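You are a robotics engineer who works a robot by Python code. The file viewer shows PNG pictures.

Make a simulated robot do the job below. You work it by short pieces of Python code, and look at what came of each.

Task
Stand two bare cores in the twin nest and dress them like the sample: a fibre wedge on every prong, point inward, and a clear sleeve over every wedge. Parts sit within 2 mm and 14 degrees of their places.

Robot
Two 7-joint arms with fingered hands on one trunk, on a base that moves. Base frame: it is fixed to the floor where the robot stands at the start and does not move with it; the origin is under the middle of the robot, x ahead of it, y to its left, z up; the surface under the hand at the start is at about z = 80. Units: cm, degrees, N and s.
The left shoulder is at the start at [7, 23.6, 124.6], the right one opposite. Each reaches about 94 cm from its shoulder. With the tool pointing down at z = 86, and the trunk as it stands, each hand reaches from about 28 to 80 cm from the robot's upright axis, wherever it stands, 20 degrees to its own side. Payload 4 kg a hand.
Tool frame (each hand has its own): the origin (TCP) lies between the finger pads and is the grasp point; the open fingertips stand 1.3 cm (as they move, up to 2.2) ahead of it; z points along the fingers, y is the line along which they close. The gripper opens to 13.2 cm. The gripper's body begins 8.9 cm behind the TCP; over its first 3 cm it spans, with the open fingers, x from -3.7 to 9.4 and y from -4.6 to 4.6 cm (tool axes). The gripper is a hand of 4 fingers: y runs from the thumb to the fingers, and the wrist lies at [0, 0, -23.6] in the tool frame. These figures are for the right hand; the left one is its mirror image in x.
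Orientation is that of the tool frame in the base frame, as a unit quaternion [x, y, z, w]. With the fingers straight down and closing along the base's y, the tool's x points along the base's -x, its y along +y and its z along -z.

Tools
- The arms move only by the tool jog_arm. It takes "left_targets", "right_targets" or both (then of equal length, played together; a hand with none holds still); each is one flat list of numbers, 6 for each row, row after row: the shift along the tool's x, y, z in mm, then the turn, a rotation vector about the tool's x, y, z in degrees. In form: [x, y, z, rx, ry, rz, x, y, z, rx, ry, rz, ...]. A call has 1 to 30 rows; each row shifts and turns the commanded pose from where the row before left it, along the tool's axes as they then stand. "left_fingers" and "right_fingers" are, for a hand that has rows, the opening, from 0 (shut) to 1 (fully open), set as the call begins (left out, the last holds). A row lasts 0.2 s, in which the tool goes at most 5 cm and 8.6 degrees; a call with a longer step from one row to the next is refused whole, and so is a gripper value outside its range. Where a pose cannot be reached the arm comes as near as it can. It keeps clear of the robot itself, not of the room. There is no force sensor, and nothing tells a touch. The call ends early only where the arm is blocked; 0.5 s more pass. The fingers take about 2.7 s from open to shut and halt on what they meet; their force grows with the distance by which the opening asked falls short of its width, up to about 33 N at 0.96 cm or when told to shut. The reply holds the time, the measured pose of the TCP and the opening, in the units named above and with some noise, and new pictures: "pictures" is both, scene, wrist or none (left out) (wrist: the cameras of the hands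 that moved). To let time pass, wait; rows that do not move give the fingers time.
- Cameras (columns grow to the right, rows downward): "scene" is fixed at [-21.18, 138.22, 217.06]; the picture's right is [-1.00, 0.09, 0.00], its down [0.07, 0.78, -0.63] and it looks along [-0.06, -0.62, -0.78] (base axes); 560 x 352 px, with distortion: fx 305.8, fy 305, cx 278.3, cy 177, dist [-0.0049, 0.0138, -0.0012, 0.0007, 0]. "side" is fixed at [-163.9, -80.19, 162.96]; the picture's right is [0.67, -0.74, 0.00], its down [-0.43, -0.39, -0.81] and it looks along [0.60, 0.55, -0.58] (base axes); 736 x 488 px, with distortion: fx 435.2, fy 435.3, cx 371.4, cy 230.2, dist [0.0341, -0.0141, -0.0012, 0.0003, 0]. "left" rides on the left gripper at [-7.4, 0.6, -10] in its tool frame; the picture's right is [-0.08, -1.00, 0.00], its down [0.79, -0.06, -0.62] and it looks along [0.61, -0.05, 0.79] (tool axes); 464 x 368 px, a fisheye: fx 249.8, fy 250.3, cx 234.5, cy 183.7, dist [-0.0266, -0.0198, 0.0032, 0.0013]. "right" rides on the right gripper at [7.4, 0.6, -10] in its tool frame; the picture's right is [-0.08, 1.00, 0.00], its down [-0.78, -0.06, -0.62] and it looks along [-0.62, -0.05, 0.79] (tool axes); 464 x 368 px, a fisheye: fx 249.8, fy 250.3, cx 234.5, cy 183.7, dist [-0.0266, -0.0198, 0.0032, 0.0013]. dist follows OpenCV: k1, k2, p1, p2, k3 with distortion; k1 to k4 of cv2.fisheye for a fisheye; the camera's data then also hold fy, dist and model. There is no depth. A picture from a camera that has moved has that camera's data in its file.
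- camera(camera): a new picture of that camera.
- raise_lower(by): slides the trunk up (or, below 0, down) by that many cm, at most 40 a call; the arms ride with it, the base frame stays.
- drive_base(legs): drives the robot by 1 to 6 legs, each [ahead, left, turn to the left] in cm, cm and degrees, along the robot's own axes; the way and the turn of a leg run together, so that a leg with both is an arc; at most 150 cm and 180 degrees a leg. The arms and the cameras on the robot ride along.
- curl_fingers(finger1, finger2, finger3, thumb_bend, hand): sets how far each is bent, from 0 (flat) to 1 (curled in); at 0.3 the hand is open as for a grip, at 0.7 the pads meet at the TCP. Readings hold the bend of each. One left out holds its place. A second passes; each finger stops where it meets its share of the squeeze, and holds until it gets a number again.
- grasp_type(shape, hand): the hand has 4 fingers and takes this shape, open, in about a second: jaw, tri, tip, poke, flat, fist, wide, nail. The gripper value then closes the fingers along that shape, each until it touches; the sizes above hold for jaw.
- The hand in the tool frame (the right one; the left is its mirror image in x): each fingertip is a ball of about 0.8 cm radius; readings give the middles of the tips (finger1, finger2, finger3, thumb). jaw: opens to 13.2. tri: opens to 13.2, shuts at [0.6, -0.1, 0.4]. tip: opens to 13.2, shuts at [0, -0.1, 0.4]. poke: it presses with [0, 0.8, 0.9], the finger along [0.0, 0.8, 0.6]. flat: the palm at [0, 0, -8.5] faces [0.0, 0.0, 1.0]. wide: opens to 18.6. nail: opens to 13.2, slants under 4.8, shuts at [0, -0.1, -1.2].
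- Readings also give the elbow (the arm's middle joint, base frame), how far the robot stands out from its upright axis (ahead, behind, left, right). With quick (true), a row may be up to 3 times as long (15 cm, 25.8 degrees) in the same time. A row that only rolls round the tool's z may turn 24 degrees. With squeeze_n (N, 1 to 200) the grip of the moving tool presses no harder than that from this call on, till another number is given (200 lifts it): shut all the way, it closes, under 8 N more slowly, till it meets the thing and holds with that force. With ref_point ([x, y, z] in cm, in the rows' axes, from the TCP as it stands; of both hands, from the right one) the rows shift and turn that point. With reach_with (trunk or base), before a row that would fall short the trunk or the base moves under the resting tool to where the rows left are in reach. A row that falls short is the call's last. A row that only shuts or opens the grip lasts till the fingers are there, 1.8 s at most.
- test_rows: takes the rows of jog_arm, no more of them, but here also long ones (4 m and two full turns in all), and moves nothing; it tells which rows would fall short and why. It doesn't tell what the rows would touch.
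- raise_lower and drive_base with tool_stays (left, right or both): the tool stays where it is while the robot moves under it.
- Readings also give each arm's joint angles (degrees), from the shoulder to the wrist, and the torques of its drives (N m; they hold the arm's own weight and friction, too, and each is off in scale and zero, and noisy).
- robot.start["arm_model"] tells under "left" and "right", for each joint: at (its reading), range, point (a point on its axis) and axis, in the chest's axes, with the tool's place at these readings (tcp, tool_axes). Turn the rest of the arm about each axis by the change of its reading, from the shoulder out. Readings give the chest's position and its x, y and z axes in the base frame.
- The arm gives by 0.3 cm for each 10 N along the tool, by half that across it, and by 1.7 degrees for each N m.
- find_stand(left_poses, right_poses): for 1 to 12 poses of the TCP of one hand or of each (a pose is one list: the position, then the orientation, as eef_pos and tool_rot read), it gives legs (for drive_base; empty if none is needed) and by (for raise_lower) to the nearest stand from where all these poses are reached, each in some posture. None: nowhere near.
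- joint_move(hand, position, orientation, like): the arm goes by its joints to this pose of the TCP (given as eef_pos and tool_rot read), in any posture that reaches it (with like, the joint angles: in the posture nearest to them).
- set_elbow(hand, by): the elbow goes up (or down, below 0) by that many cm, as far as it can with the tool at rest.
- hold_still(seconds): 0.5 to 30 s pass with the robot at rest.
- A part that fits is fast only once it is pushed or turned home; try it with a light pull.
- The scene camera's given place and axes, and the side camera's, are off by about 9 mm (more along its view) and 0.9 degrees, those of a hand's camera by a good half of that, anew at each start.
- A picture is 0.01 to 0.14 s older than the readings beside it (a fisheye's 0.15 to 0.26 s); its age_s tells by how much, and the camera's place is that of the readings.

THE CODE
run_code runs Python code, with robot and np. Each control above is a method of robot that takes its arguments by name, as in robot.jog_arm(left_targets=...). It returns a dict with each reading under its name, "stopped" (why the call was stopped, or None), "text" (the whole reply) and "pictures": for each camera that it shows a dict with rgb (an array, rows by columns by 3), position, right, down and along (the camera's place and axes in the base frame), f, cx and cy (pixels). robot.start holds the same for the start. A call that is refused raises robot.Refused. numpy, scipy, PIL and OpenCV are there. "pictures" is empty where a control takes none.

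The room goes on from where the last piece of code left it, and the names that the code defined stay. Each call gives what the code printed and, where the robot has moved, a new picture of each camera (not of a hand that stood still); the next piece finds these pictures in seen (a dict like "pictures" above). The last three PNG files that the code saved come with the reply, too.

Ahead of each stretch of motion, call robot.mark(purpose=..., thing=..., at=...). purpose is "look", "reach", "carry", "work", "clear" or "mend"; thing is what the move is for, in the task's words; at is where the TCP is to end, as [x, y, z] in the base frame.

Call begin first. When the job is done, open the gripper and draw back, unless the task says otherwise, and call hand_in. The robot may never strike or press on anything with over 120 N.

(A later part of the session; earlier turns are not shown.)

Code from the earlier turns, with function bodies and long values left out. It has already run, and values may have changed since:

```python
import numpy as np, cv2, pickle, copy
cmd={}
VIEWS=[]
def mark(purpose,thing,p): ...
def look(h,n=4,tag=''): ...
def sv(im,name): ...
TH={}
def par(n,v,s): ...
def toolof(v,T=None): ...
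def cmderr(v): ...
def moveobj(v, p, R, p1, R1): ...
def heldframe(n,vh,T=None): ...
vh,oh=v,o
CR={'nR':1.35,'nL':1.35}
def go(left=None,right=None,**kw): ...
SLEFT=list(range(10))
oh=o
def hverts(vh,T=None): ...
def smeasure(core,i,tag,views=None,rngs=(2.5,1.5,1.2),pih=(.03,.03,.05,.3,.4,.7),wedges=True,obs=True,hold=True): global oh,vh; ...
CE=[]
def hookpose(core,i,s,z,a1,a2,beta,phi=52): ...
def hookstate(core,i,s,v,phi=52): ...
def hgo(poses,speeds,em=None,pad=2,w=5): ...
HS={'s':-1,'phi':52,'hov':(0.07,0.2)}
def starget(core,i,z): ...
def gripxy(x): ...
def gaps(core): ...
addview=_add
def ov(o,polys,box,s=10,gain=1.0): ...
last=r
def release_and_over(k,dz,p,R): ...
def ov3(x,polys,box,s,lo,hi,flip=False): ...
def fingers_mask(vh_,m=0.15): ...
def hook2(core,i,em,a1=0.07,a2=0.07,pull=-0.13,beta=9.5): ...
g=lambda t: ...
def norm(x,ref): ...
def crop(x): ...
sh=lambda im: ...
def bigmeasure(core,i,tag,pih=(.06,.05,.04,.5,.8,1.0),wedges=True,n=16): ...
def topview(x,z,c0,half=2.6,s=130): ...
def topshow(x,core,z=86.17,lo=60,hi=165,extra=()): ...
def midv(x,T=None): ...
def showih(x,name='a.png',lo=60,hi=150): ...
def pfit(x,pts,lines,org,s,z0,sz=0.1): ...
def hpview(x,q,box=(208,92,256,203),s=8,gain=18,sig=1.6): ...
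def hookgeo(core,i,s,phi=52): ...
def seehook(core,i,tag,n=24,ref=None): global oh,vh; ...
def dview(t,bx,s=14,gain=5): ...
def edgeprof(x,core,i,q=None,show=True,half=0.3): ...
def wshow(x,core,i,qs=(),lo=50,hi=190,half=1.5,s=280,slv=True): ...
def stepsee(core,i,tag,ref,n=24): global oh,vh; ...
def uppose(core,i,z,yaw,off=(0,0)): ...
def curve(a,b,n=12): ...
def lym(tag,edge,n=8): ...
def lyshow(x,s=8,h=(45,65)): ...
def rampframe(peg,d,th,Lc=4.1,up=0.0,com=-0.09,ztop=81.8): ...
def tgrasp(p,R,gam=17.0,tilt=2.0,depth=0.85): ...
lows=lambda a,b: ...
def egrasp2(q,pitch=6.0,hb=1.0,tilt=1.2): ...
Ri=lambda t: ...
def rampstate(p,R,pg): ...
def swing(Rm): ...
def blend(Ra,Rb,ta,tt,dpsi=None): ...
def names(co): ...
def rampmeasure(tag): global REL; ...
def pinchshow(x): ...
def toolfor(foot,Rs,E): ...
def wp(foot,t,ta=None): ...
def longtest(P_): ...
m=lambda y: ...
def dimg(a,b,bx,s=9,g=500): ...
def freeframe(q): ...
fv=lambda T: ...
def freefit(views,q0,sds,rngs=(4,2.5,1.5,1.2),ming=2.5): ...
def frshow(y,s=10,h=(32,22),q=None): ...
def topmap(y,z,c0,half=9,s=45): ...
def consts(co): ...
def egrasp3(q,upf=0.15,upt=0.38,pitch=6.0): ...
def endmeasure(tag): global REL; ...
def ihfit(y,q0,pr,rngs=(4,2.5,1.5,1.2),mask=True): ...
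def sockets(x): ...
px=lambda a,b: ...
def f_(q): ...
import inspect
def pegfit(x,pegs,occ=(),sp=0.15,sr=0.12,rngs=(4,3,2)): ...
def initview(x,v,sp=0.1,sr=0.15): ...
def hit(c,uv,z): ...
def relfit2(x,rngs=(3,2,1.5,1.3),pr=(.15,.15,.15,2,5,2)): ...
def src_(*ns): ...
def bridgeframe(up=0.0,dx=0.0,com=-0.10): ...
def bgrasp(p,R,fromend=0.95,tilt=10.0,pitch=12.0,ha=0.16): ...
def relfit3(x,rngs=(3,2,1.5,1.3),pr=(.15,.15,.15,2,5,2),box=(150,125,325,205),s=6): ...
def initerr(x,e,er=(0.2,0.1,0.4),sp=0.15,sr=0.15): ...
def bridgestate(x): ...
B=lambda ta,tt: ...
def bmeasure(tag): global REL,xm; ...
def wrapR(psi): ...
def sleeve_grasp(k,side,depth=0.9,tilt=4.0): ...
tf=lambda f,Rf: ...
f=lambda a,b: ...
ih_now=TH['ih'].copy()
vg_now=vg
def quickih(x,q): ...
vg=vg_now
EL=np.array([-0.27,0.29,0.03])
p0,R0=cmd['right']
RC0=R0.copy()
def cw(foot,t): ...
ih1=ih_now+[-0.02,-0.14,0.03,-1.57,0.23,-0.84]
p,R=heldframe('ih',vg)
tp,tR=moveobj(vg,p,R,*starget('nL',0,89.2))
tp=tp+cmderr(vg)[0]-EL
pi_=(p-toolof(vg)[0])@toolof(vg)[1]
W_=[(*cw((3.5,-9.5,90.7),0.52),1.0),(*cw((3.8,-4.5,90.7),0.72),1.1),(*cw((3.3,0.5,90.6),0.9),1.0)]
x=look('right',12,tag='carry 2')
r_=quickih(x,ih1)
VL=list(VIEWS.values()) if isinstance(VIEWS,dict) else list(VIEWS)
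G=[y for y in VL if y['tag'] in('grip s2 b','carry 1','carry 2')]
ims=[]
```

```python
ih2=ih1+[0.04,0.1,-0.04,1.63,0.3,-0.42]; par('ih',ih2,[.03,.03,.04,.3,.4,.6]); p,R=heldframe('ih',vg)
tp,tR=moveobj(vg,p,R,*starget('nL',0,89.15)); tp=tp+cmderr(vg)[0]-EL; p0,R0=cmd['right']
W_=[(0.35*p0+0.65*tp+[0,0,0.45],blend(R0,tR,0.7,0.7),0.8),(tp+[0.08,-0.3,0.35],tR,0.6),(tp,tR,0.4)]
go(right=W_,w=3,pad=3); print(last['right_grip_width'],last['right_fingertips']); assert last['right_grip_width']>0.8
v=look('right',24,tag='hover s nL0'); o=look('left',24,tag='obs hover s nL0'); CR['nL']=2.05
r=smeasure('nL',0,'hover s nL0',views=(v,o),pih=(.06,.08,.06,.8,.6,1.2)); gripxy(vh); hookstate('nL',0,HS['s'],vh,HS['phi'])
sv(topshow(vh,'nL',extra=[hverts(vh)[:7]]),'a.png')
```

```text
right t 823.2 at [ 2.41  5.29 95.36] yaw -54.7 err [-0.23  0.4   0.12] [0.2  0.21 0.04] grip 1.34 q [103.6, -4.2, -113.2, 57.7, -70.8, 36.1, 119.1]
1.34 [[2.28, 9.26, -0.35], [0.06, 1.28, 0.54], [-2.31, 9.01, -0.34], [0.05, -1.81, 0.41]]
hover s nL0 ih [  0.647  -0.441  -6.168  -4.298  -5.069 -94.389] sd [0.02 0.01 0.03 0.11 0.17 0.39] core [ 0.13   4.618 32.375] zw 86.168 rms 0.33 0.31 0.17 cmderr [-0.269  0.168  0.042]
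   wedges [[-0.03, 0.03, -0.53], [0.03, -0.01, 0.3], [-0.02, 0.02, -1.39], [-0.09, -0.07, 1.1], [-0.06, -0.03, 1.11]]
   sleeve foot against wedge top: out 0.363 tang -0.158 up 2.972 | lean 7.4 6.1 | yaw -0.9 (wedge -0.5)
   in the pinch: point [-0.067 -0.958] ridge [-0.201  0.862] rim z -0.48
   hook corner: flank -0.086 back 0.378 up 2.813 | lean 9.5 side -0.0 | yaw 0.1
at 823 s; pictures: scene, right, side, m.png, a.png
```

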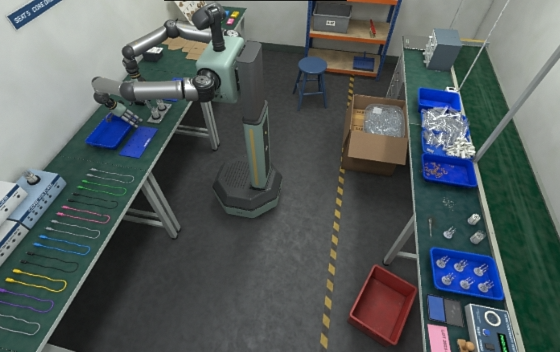

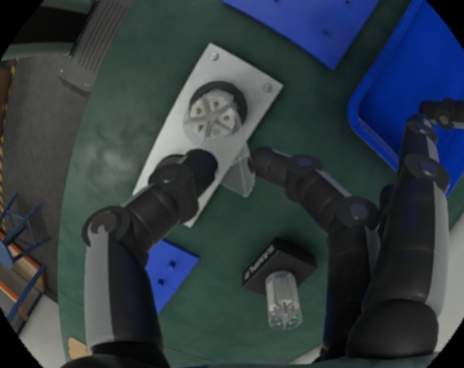

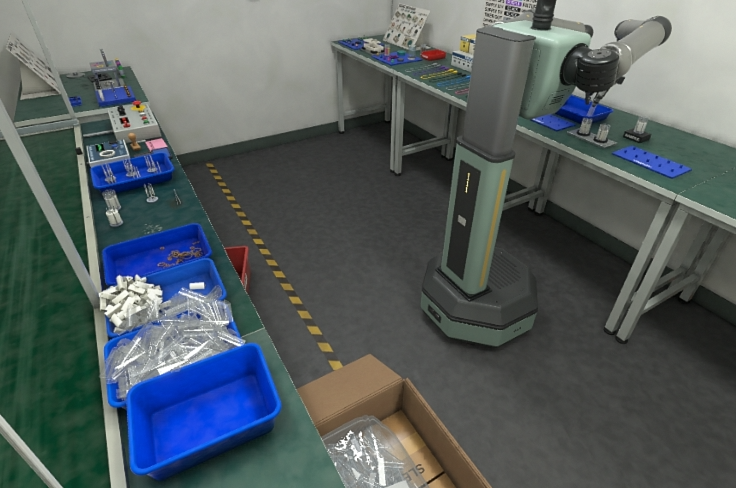

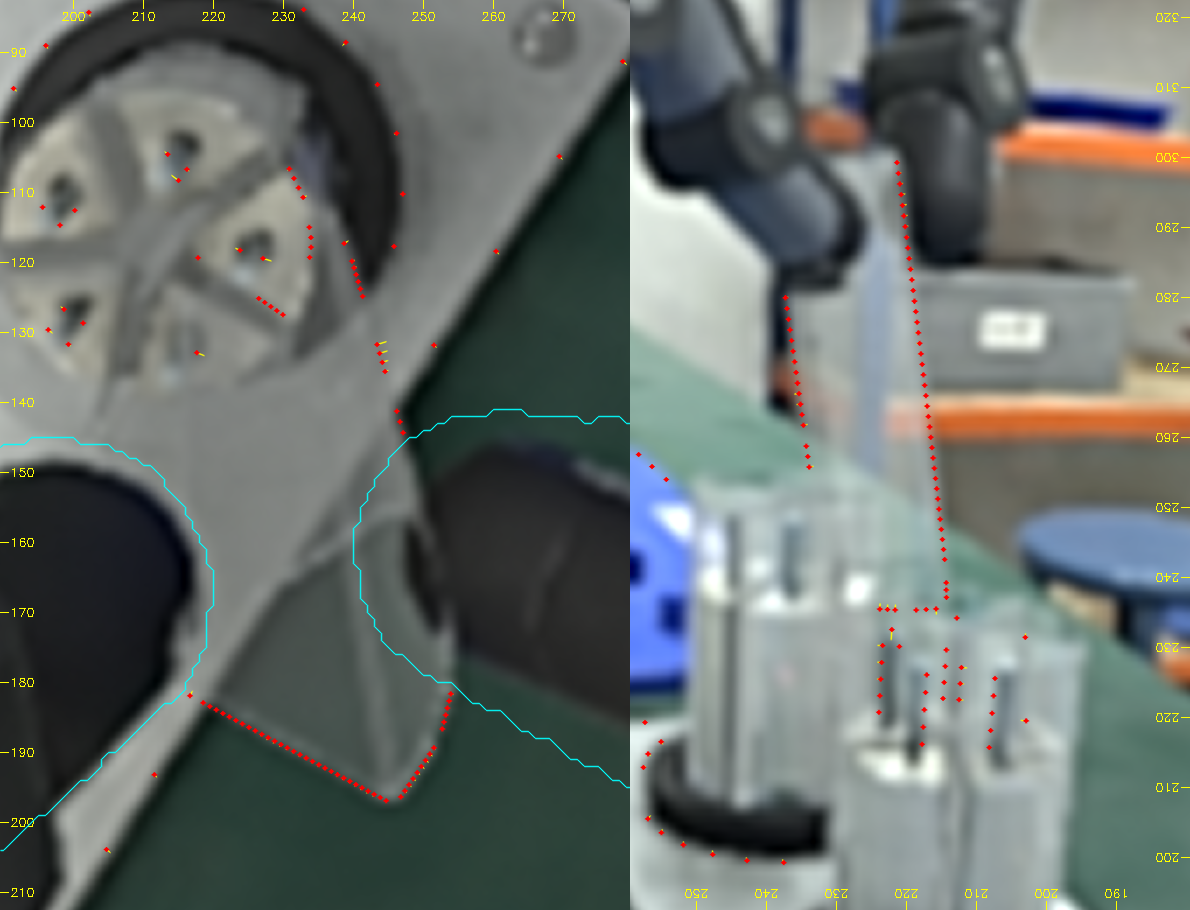

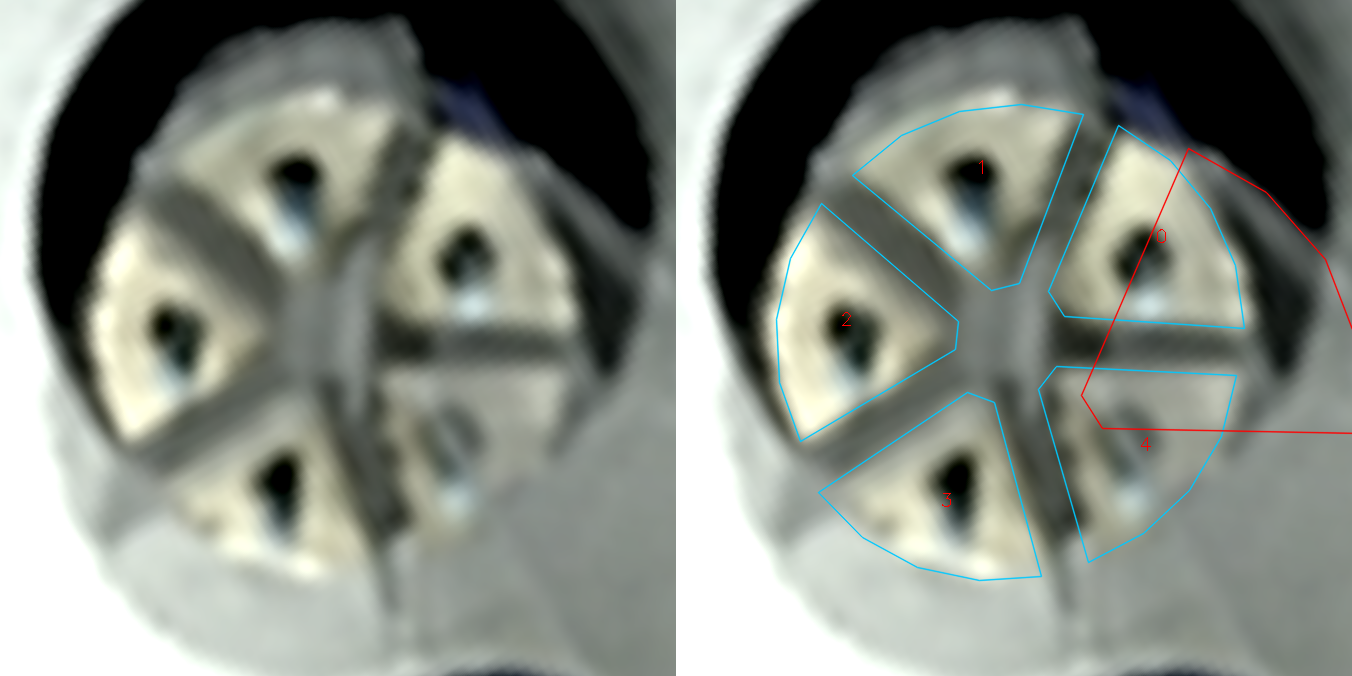

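```python
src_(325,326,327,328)
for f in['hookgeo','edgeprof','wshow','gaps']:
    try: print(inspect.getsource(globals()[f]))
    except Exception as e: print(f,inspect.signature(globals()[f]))
E,_=edgeprof(vh,'nL',0,show=False); o_=np.round([r[3] for r in E],2); print('   edges',o_[:7],o_[7:15],o_[15:]); sv(wshow(vh,'nL',0),'a.png'); gaps('nL')
```

```text
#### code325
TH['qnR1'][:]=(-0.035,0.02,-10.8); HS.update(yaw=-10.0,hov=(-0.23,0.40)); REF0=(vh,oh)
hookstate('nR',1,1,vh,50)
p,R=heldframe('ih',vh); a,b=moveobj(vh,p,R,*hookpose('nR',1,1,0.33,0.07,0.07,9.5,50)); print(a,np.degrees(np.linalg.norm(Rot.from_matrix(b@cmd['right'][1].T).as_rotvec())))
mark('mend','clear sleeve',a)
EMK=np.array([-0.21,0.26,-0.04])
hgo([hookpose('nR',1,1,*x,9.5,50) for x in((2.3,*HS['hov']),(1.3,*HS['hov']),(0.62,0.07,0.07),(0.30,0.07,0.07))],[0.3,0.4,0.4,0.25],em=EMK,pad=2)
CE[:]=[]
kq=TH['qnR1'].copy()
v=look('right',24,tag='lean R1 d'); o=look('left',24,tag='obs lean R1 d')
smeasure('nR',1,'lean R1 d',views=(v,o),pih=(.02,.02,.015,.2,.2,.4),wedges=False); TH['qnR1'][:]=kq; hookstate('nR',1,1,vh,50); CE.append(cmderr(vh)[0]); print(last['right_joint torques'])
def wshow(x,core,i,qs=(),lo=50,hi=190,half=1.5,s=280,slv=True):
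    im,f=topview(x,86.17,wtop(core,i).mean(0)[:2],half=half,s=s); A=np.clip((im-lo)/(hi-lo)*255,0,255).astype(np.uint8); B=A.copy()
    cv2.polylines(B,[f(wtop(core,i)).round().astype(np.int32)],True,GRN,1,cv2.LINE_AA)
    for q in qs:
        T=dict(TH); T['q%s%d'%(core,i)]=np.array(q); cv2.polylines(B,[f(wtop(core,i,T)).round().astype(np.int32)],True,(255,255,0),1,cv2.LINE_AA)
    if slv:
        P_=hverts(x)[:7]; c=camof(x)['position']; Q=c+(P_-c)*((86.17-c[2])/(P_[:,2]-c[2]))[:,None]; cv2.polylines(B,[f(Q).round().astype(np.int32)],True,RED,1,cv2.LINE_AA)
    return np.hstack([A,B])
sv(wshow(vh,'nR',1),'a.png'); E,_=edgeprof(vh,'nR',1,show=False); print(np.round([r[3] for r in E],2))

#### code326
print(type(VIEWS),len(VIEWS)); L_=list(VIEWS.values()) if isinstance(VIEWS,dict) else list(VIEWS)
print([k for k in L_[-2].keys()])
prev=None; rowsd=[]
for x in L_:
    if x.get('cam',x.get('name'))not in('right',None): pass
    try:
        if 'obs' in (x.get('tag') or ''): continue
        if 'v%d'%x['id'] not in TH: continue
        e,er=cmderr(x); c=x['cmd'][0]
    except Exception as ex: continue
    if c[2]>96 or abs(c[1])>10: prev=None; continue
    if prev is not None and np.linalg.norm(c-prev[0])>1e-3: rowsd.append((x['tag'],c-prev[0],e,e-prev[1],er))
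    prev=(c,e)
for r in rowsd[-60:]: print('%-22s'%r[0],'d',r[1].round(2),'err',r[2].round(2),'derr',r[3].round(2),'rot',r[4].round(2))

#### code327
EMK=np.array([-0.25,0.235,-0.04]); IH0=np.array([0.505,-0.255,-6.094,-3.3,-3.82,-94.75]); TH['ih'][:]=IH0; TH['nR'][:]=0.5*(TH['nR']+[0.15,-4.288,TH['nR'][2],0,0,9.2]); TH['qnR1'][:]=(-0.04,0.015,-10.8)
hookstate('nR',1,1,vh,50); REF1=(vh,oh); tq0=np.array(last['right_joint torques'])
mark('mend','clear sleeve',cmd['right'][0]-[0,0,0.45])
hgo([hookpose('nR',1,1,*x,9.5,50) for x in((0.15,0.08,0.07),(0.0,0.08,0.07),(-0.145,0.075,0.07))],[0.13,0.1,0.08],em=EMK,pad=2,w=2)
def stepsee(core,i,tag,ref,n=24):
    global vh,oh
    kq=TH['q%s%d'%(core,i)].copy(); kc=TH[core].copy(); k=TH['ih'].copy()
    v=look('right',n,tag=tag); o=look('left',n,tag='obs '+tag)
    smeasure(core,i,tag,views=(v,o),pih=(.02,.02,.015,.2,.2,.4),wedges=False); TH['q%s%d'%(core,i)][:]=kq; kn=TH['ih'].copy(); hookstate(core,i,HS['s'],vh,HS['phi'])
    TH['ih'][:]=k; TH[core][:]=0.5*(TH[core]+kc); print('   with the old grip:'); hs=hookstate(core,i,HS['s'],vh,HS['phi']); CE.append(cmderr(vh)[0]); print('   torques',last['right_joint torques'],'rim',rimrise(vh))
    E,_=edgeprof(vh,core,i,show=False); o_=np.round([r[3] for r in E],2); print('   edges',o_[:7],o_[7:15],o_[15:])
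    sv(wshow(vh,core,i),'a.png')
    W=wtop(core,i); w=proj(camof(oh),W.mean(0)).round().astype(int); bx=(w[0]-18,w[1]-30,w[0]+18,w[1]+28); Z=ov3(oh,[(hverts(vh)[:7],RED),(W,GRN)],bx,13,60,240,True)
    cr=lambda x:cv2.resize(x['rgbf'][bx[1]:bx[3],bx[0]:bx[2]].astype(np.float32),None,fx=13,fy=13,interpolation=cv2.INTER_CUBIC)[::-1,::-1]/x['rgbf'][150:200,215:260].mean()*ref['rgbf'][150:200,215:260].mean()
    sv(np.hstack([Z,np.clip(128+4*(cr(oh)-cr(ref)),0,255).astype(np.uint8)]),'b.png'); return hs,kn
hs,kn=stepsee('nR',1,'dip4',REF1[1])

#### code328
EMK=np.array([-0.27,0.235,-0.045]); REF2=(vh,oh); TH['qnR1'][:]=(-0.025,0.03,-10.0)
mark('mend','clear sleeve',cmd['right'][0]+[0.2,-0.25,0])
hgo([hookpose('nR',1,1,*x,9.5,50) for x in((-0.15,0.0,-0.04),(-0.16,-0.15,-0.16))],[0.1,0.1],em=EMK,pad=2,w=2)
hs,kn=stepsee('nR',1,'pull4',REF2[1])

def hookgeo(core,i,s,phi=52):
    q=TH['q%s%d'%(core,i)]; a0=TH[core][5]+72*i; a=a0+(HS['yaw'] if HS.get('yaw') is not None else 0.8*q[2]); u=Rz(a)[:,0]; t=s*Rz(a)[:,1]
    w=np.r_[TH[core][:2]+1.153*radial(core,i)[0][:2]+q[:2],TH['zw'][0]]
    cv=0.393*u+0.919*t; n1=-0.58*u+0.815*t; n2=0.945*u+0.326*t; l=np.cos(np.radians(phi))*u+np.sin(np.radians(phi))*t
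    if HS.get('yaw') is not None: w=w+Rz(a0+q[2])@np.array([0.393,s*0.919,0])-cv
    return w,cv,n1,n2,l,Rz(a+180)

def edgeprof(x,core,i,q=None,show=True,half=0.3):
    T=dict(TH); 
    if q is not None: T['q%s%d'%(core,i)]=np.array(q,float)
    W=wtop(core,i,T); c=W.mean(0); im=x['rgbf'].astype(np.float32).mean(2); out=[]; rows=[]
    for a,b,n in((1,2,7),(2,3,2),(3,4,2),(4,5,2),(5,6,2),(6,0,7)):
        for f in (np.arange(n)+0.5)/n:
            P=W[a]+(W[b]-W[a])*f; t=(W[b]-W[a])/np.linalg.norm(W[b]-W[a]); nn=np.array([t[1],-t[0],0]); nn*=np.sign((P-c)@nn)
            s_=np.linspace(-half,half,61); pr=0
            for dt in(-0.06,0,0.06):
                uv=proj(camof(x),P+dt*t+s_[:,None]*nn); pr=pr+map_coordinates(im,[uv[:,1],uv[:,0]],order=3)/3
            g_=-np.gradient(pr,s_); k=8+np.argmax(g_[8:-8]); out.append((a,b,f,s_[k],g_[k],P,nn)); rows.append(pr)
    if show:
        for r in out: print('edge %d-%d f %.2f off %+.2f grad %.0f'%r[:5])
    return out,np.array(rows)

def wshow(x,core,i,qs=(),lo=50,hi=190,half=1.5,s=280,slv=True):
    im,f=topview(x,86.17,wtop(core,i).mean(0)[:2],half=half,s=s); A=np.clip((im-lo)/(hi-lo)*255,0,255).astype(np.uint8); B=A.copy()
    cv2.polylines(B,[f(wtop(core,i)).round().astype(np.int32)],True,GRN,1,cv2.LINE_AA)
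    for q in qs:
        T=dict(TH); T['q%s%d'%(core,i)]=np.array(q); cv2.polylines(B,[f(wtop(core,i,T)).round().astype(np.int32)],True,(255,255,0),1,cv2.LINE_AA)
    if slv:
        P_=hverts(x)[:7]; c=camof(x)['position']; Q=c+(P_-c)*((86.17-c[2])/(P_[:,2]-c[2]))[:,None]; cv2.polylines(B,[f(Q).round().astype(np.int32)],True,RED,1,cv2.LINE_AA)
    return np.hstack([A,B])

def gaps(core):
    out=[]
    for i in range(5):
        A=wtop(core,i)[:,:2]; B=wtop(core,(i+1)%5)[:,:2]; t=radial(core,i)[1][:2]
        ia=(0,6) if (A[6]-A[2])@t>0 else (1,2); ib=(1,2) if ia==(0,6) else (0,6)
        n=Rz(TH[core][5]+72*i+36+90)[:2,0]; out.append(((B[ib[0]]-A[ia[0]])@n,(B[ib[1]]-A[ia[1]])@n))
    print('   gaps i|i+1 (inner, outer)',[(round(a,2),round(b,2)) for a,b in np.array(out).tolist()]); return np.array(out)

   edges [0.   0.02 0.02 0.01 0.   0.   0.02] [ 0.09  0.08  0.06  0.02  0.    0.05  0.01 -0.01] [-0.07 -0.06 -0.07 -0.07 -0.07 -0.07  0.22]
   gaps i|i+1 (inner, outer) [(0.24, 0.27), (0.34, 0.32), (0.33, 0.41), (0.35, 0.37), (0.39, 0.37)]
at 823 s; pictures: a.png
```

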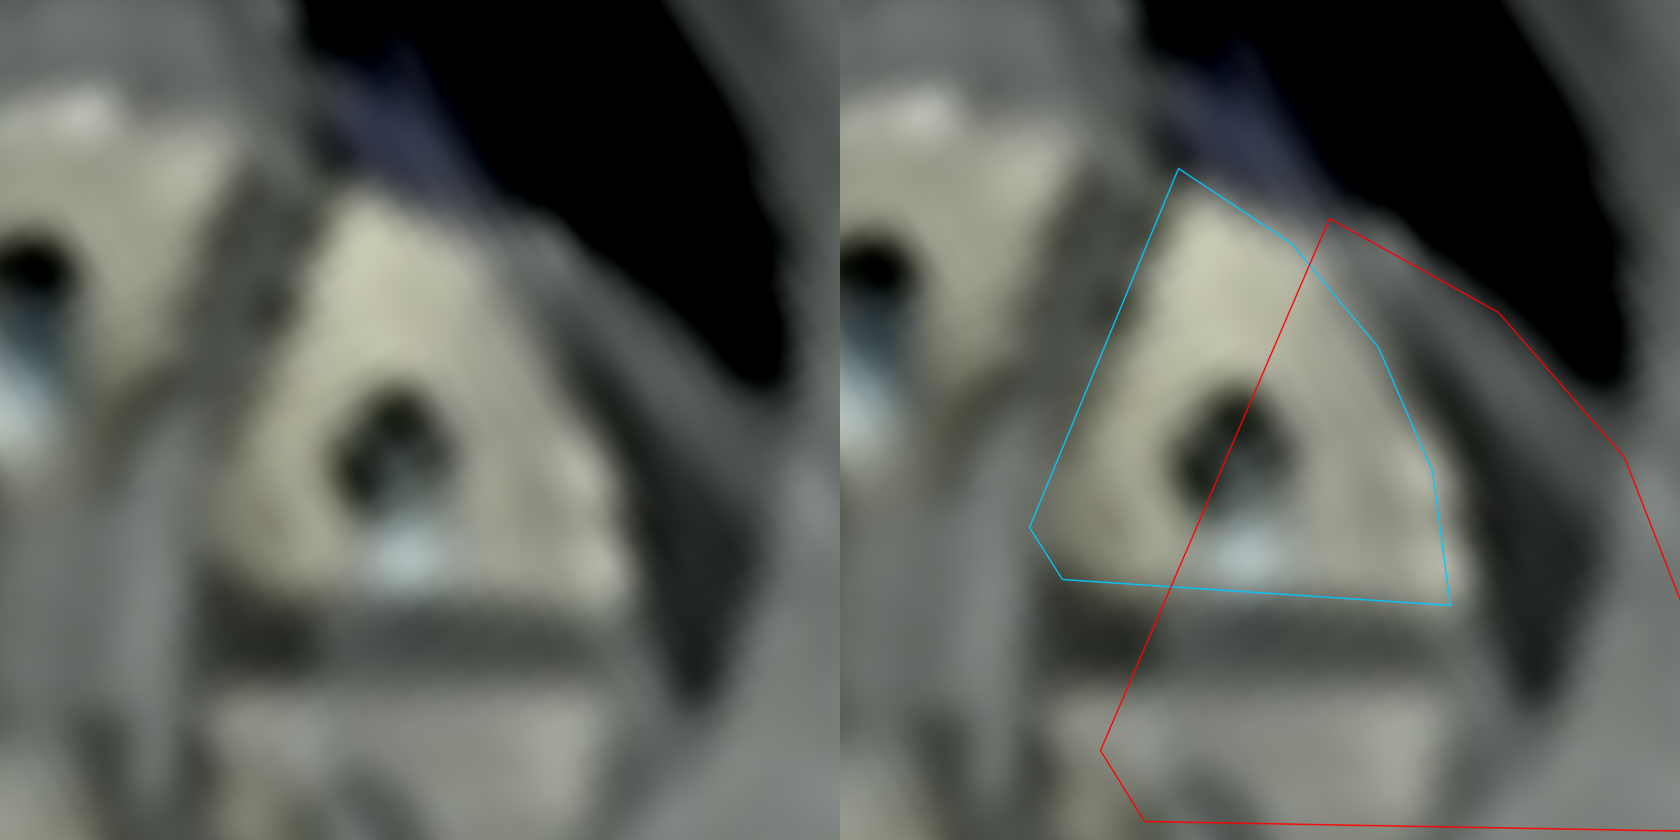

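```python
TH['qnL0'][:]=(0.015,0.005,-0.3); HS.update(yaw=-0.3,phi=48); E,_=edgeprof(vh,'nL',0,show=False); o_=np.round([r[3] for r in E],2); print('   edges',o_[:7],o_[7:15],o_[15:])
REF0=(vh,oh); EMK=np.array([-0.27,0.22,0.02]); CE[:]=[cmderr(vh)[0]]; PH=HS['phi']
mark('carry','clear sleeve',cmd['right'][0]+[-0.3,-0.2,-2.5])
hgo([hookpose('nL',0,-1,*x,9.5,PH) for x in((2.35,*HS['hov']),(1.3,*HS['hov']),(0.62,0.07,0.07),(0.30,0.07,0.07))],[0.3,0.4,0.4,0.25],em=EMK,pad=3)
hs,kn=stepsee('nL',0,'lean L0',REF0[1]); print(last['right_fingertips'],CE)
```

```text
edges [-0.02 -0.01 -0.01 -0.02 -0.03 -0.01 -0.01] [ 0.06  0.04  0.03 -0.01 -0.02  0.03  0.03  0.  ] [-0.02 -0.01 -0.02 -0.03 -0.02 -0.02 -0.22]
right t 825.5 at [ 2.29  4.96 92.86] yaw -54.2 err [-0.11  0.24  0.11] [ 0.52  0.16 -0.09] grip 1.34 q [101.1, -4.0, -113.5, 57.9, -69.5, 34.1, 118.8]
lean L0 ih [  0.641  -0.441  -6.171  -4.314  -4.977 -94.457] sd [0.01 0.01 0.01 0.09 0.13 0.31] core [ 0.128  4.637 32.183] zw 86.167 rms 0.29 0.38 0.23 cmderr [-0.226  0.223  0.037]
   wedges [[0.02, 0.01, -0.25], [0.03, -0.01, 0.3], [-0.02, 0.02, -1.39], [-0.09, -0.07, 1.1], [-0.06, -0.03, 1.11]]
   sleeve foot against wedge top: out 0.085 tang -0.128 up 0.473 | lean 7.4 6.2 | yaw -0.3 (wedge -0.3)
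   hook corner: flank 0.044 back 0.117 up 0.313 | lean 9.6 side -0.3 | yaw 0.0
   with the old grip:
   hook corner: flank 0.042 back 0.121 up 0.316 | lean 9.5 side -0.3 | yaw -0.0
   torques [33.2, 1.61, 6.34, -3.12, 0.27, 0.34, 0.06] rim [ 0.    0.   -0.    0.02 -0.   -0.1 ]
   edges [-0.02 -0.01  0.01  0.05  0.    0.   -0.04] [0.01 0.02 0.03 0.01 0.22 0.22 0.22 0.22] [ 0.03  0.01  0.01  0.02 -0.01  0.   -0.05]
[[2.28, 9.26, -0.35], [0.06, 1.28, 0.54], [-2.31, 9.01, -0.34], [0.05, -1.81, 0.41]] [array([-0.269,  0.168,  0.042]), array([-0.226,  0.223,  0.037])]
at 826 s; pictures: scene, right, side, m.png, a.png, b.png
```

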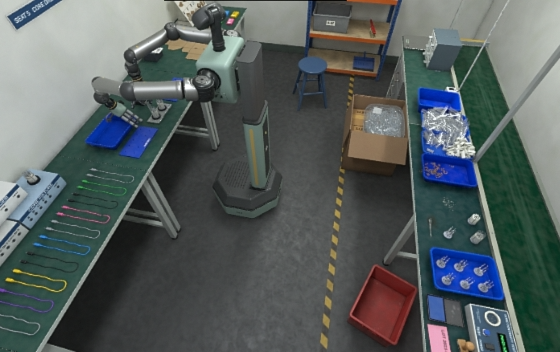

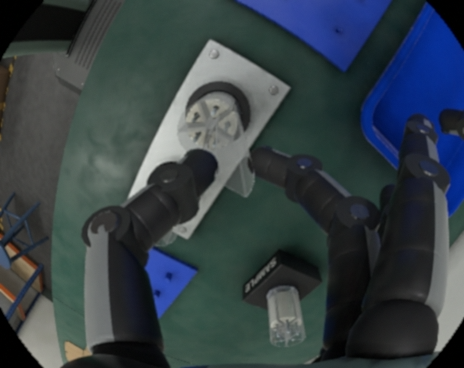

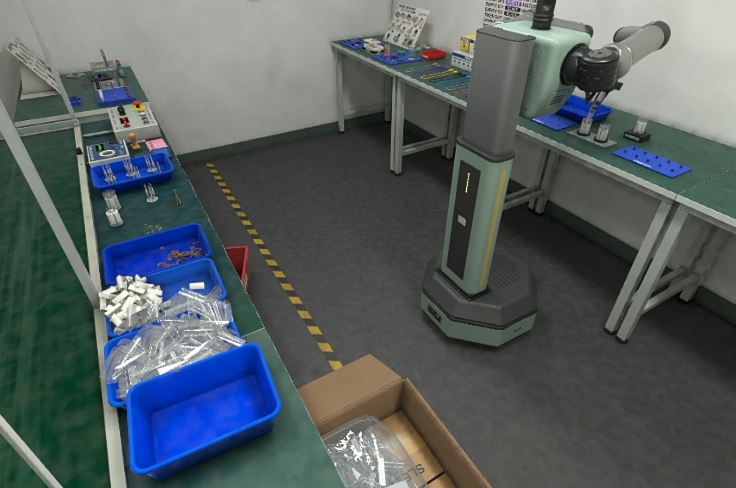

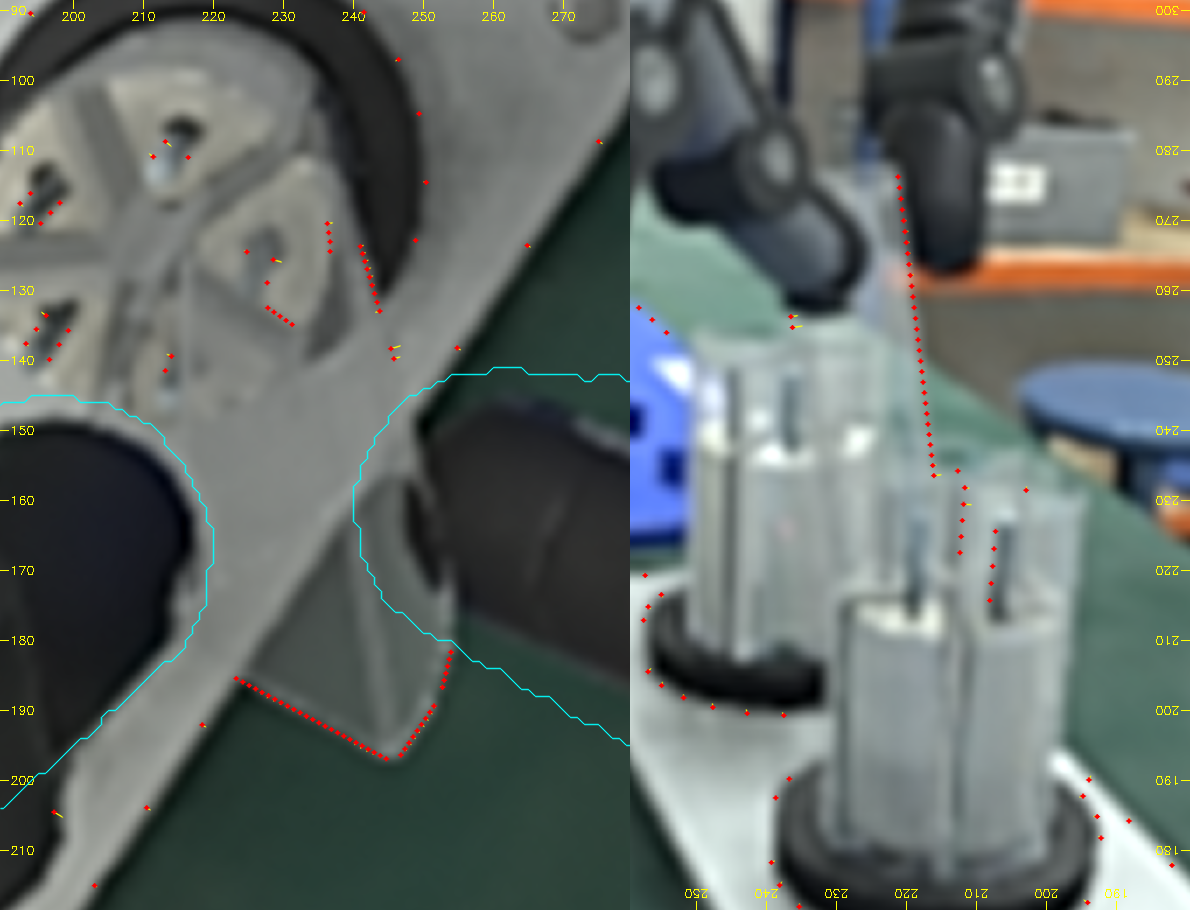

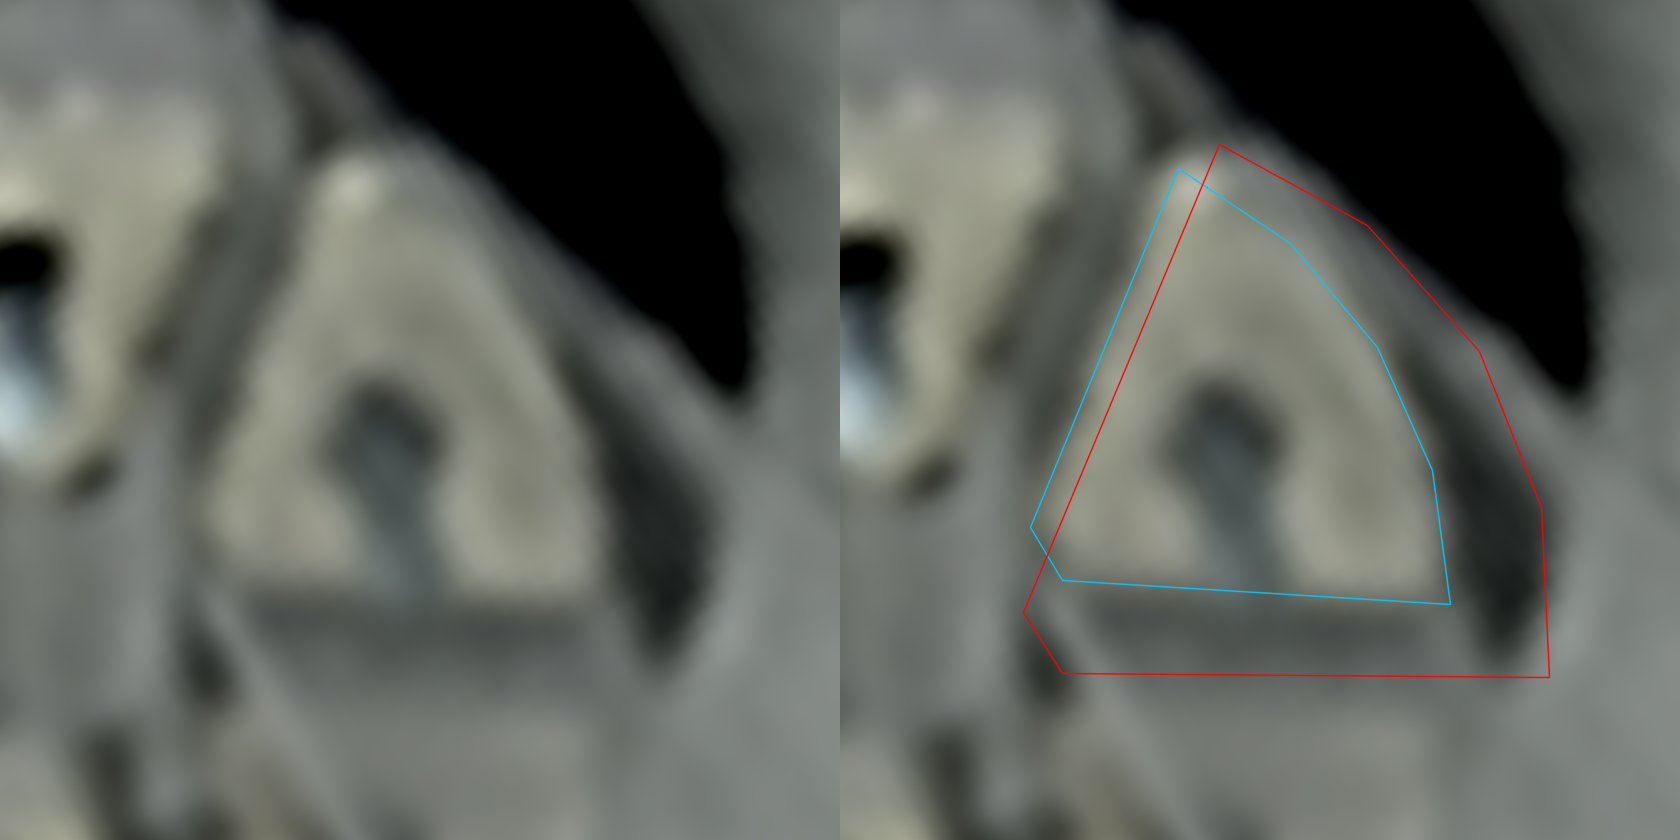

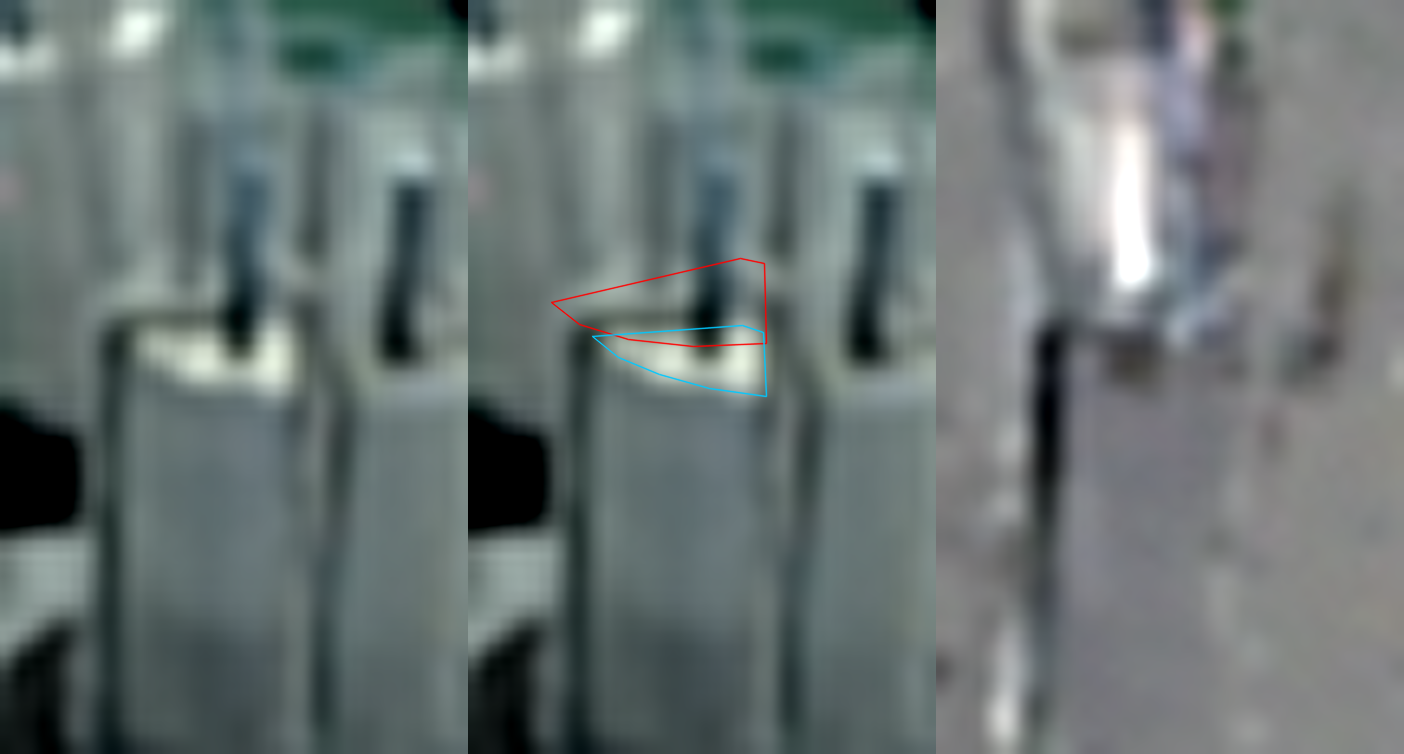

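```python
REF1=(vh,oh); EMK=np.array([-0.245,0.21,0.035]); tq0=np.array(last['right_joint torques']); print(TH['nL'],TH['ih'])
hgo([hookpose('nL',0,-1,*x,9.5,PH) for x in((0.15,0.07,0.09),(0.0,0.07,0.09),(-0.145,0.07,0.085))],[0.13,0.1,0.08],em=EMK,pad=3,w=2)
hs,kn=stepsee('nL',0,'dip L0',REF1[1]); print(last['right_fingertips'],CE[-1])
```

```text
[ 0.129  4.627 81.178  0.     0.001 32.279] [  0.647  -0.441  -6.168  -4.298  -5.069 -94.389]
right t 827.7 at [ 2.23  5.11 92.32] yaw -53.7 err [-0.16  0.37  0.03] [0.24 0.17 0.39] grip 1.35 q [100.8, -4.7, -114.1, 57.2, -69.5, 34.1, 118.2]
dip L0 ih [  0.662  -0.464  -6.172  -4.447  -4.888 -94.33 ] sd [0.01 0.01 0.01 0.11 0.14 0.32] core [ 0.157  4.595 31.76 ] zw 86.177 rms 0.34 0.41 0.57 cmderr [-0.283  0.229 -0.034]
   wedges [[0.01, -0.01, -0.46], [0.03, -0.01, 0.3], [-0.02, 0.02, -1.39], [-0.09, -0.07, 1.1], [-0.06, -0.03, 1.11]]
   sleeve foot against wedge top: out 0.008 tang -0.085 up -0.077 | lean 6.9 6.6 | yaw 0.7 (wedge -0.5)
   hook corner: flank 0.061 back 0.026 up -0.233 | lean 9.5 side 0.4 | yaw 1.0
   with the old grip:
   hook corner: flank 0.061 back 0.049 up -0.223 | lean 9.3 side 0.4 | yaw 0.7
   torques [31.74, 1.84, 6.02, -2.82, 0.25, 0.2, 0.04] rim [ 0.   -0.04  0.04 -0.29 -0.   -0.14]
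   edges [-0.02 -0.01  0.01  0.01  0.05  0.06  0.02] [ 0.01 -0.01 -0.03 -0.06  0.22  0.22  0.21  0.22] [-0.02  0.    0.01  0.01  0.    0.   -0.01]
[[2.28, 9.26, -0.35], [0.06, 1.28, 0.54], [-2.31, 9.01, -0.34], [0.05, -1.81, 0.41]] [-0.283  0.229 -0.034]
at 831 s; pictures: scene, right, side, m.png, a.png, b.png
```

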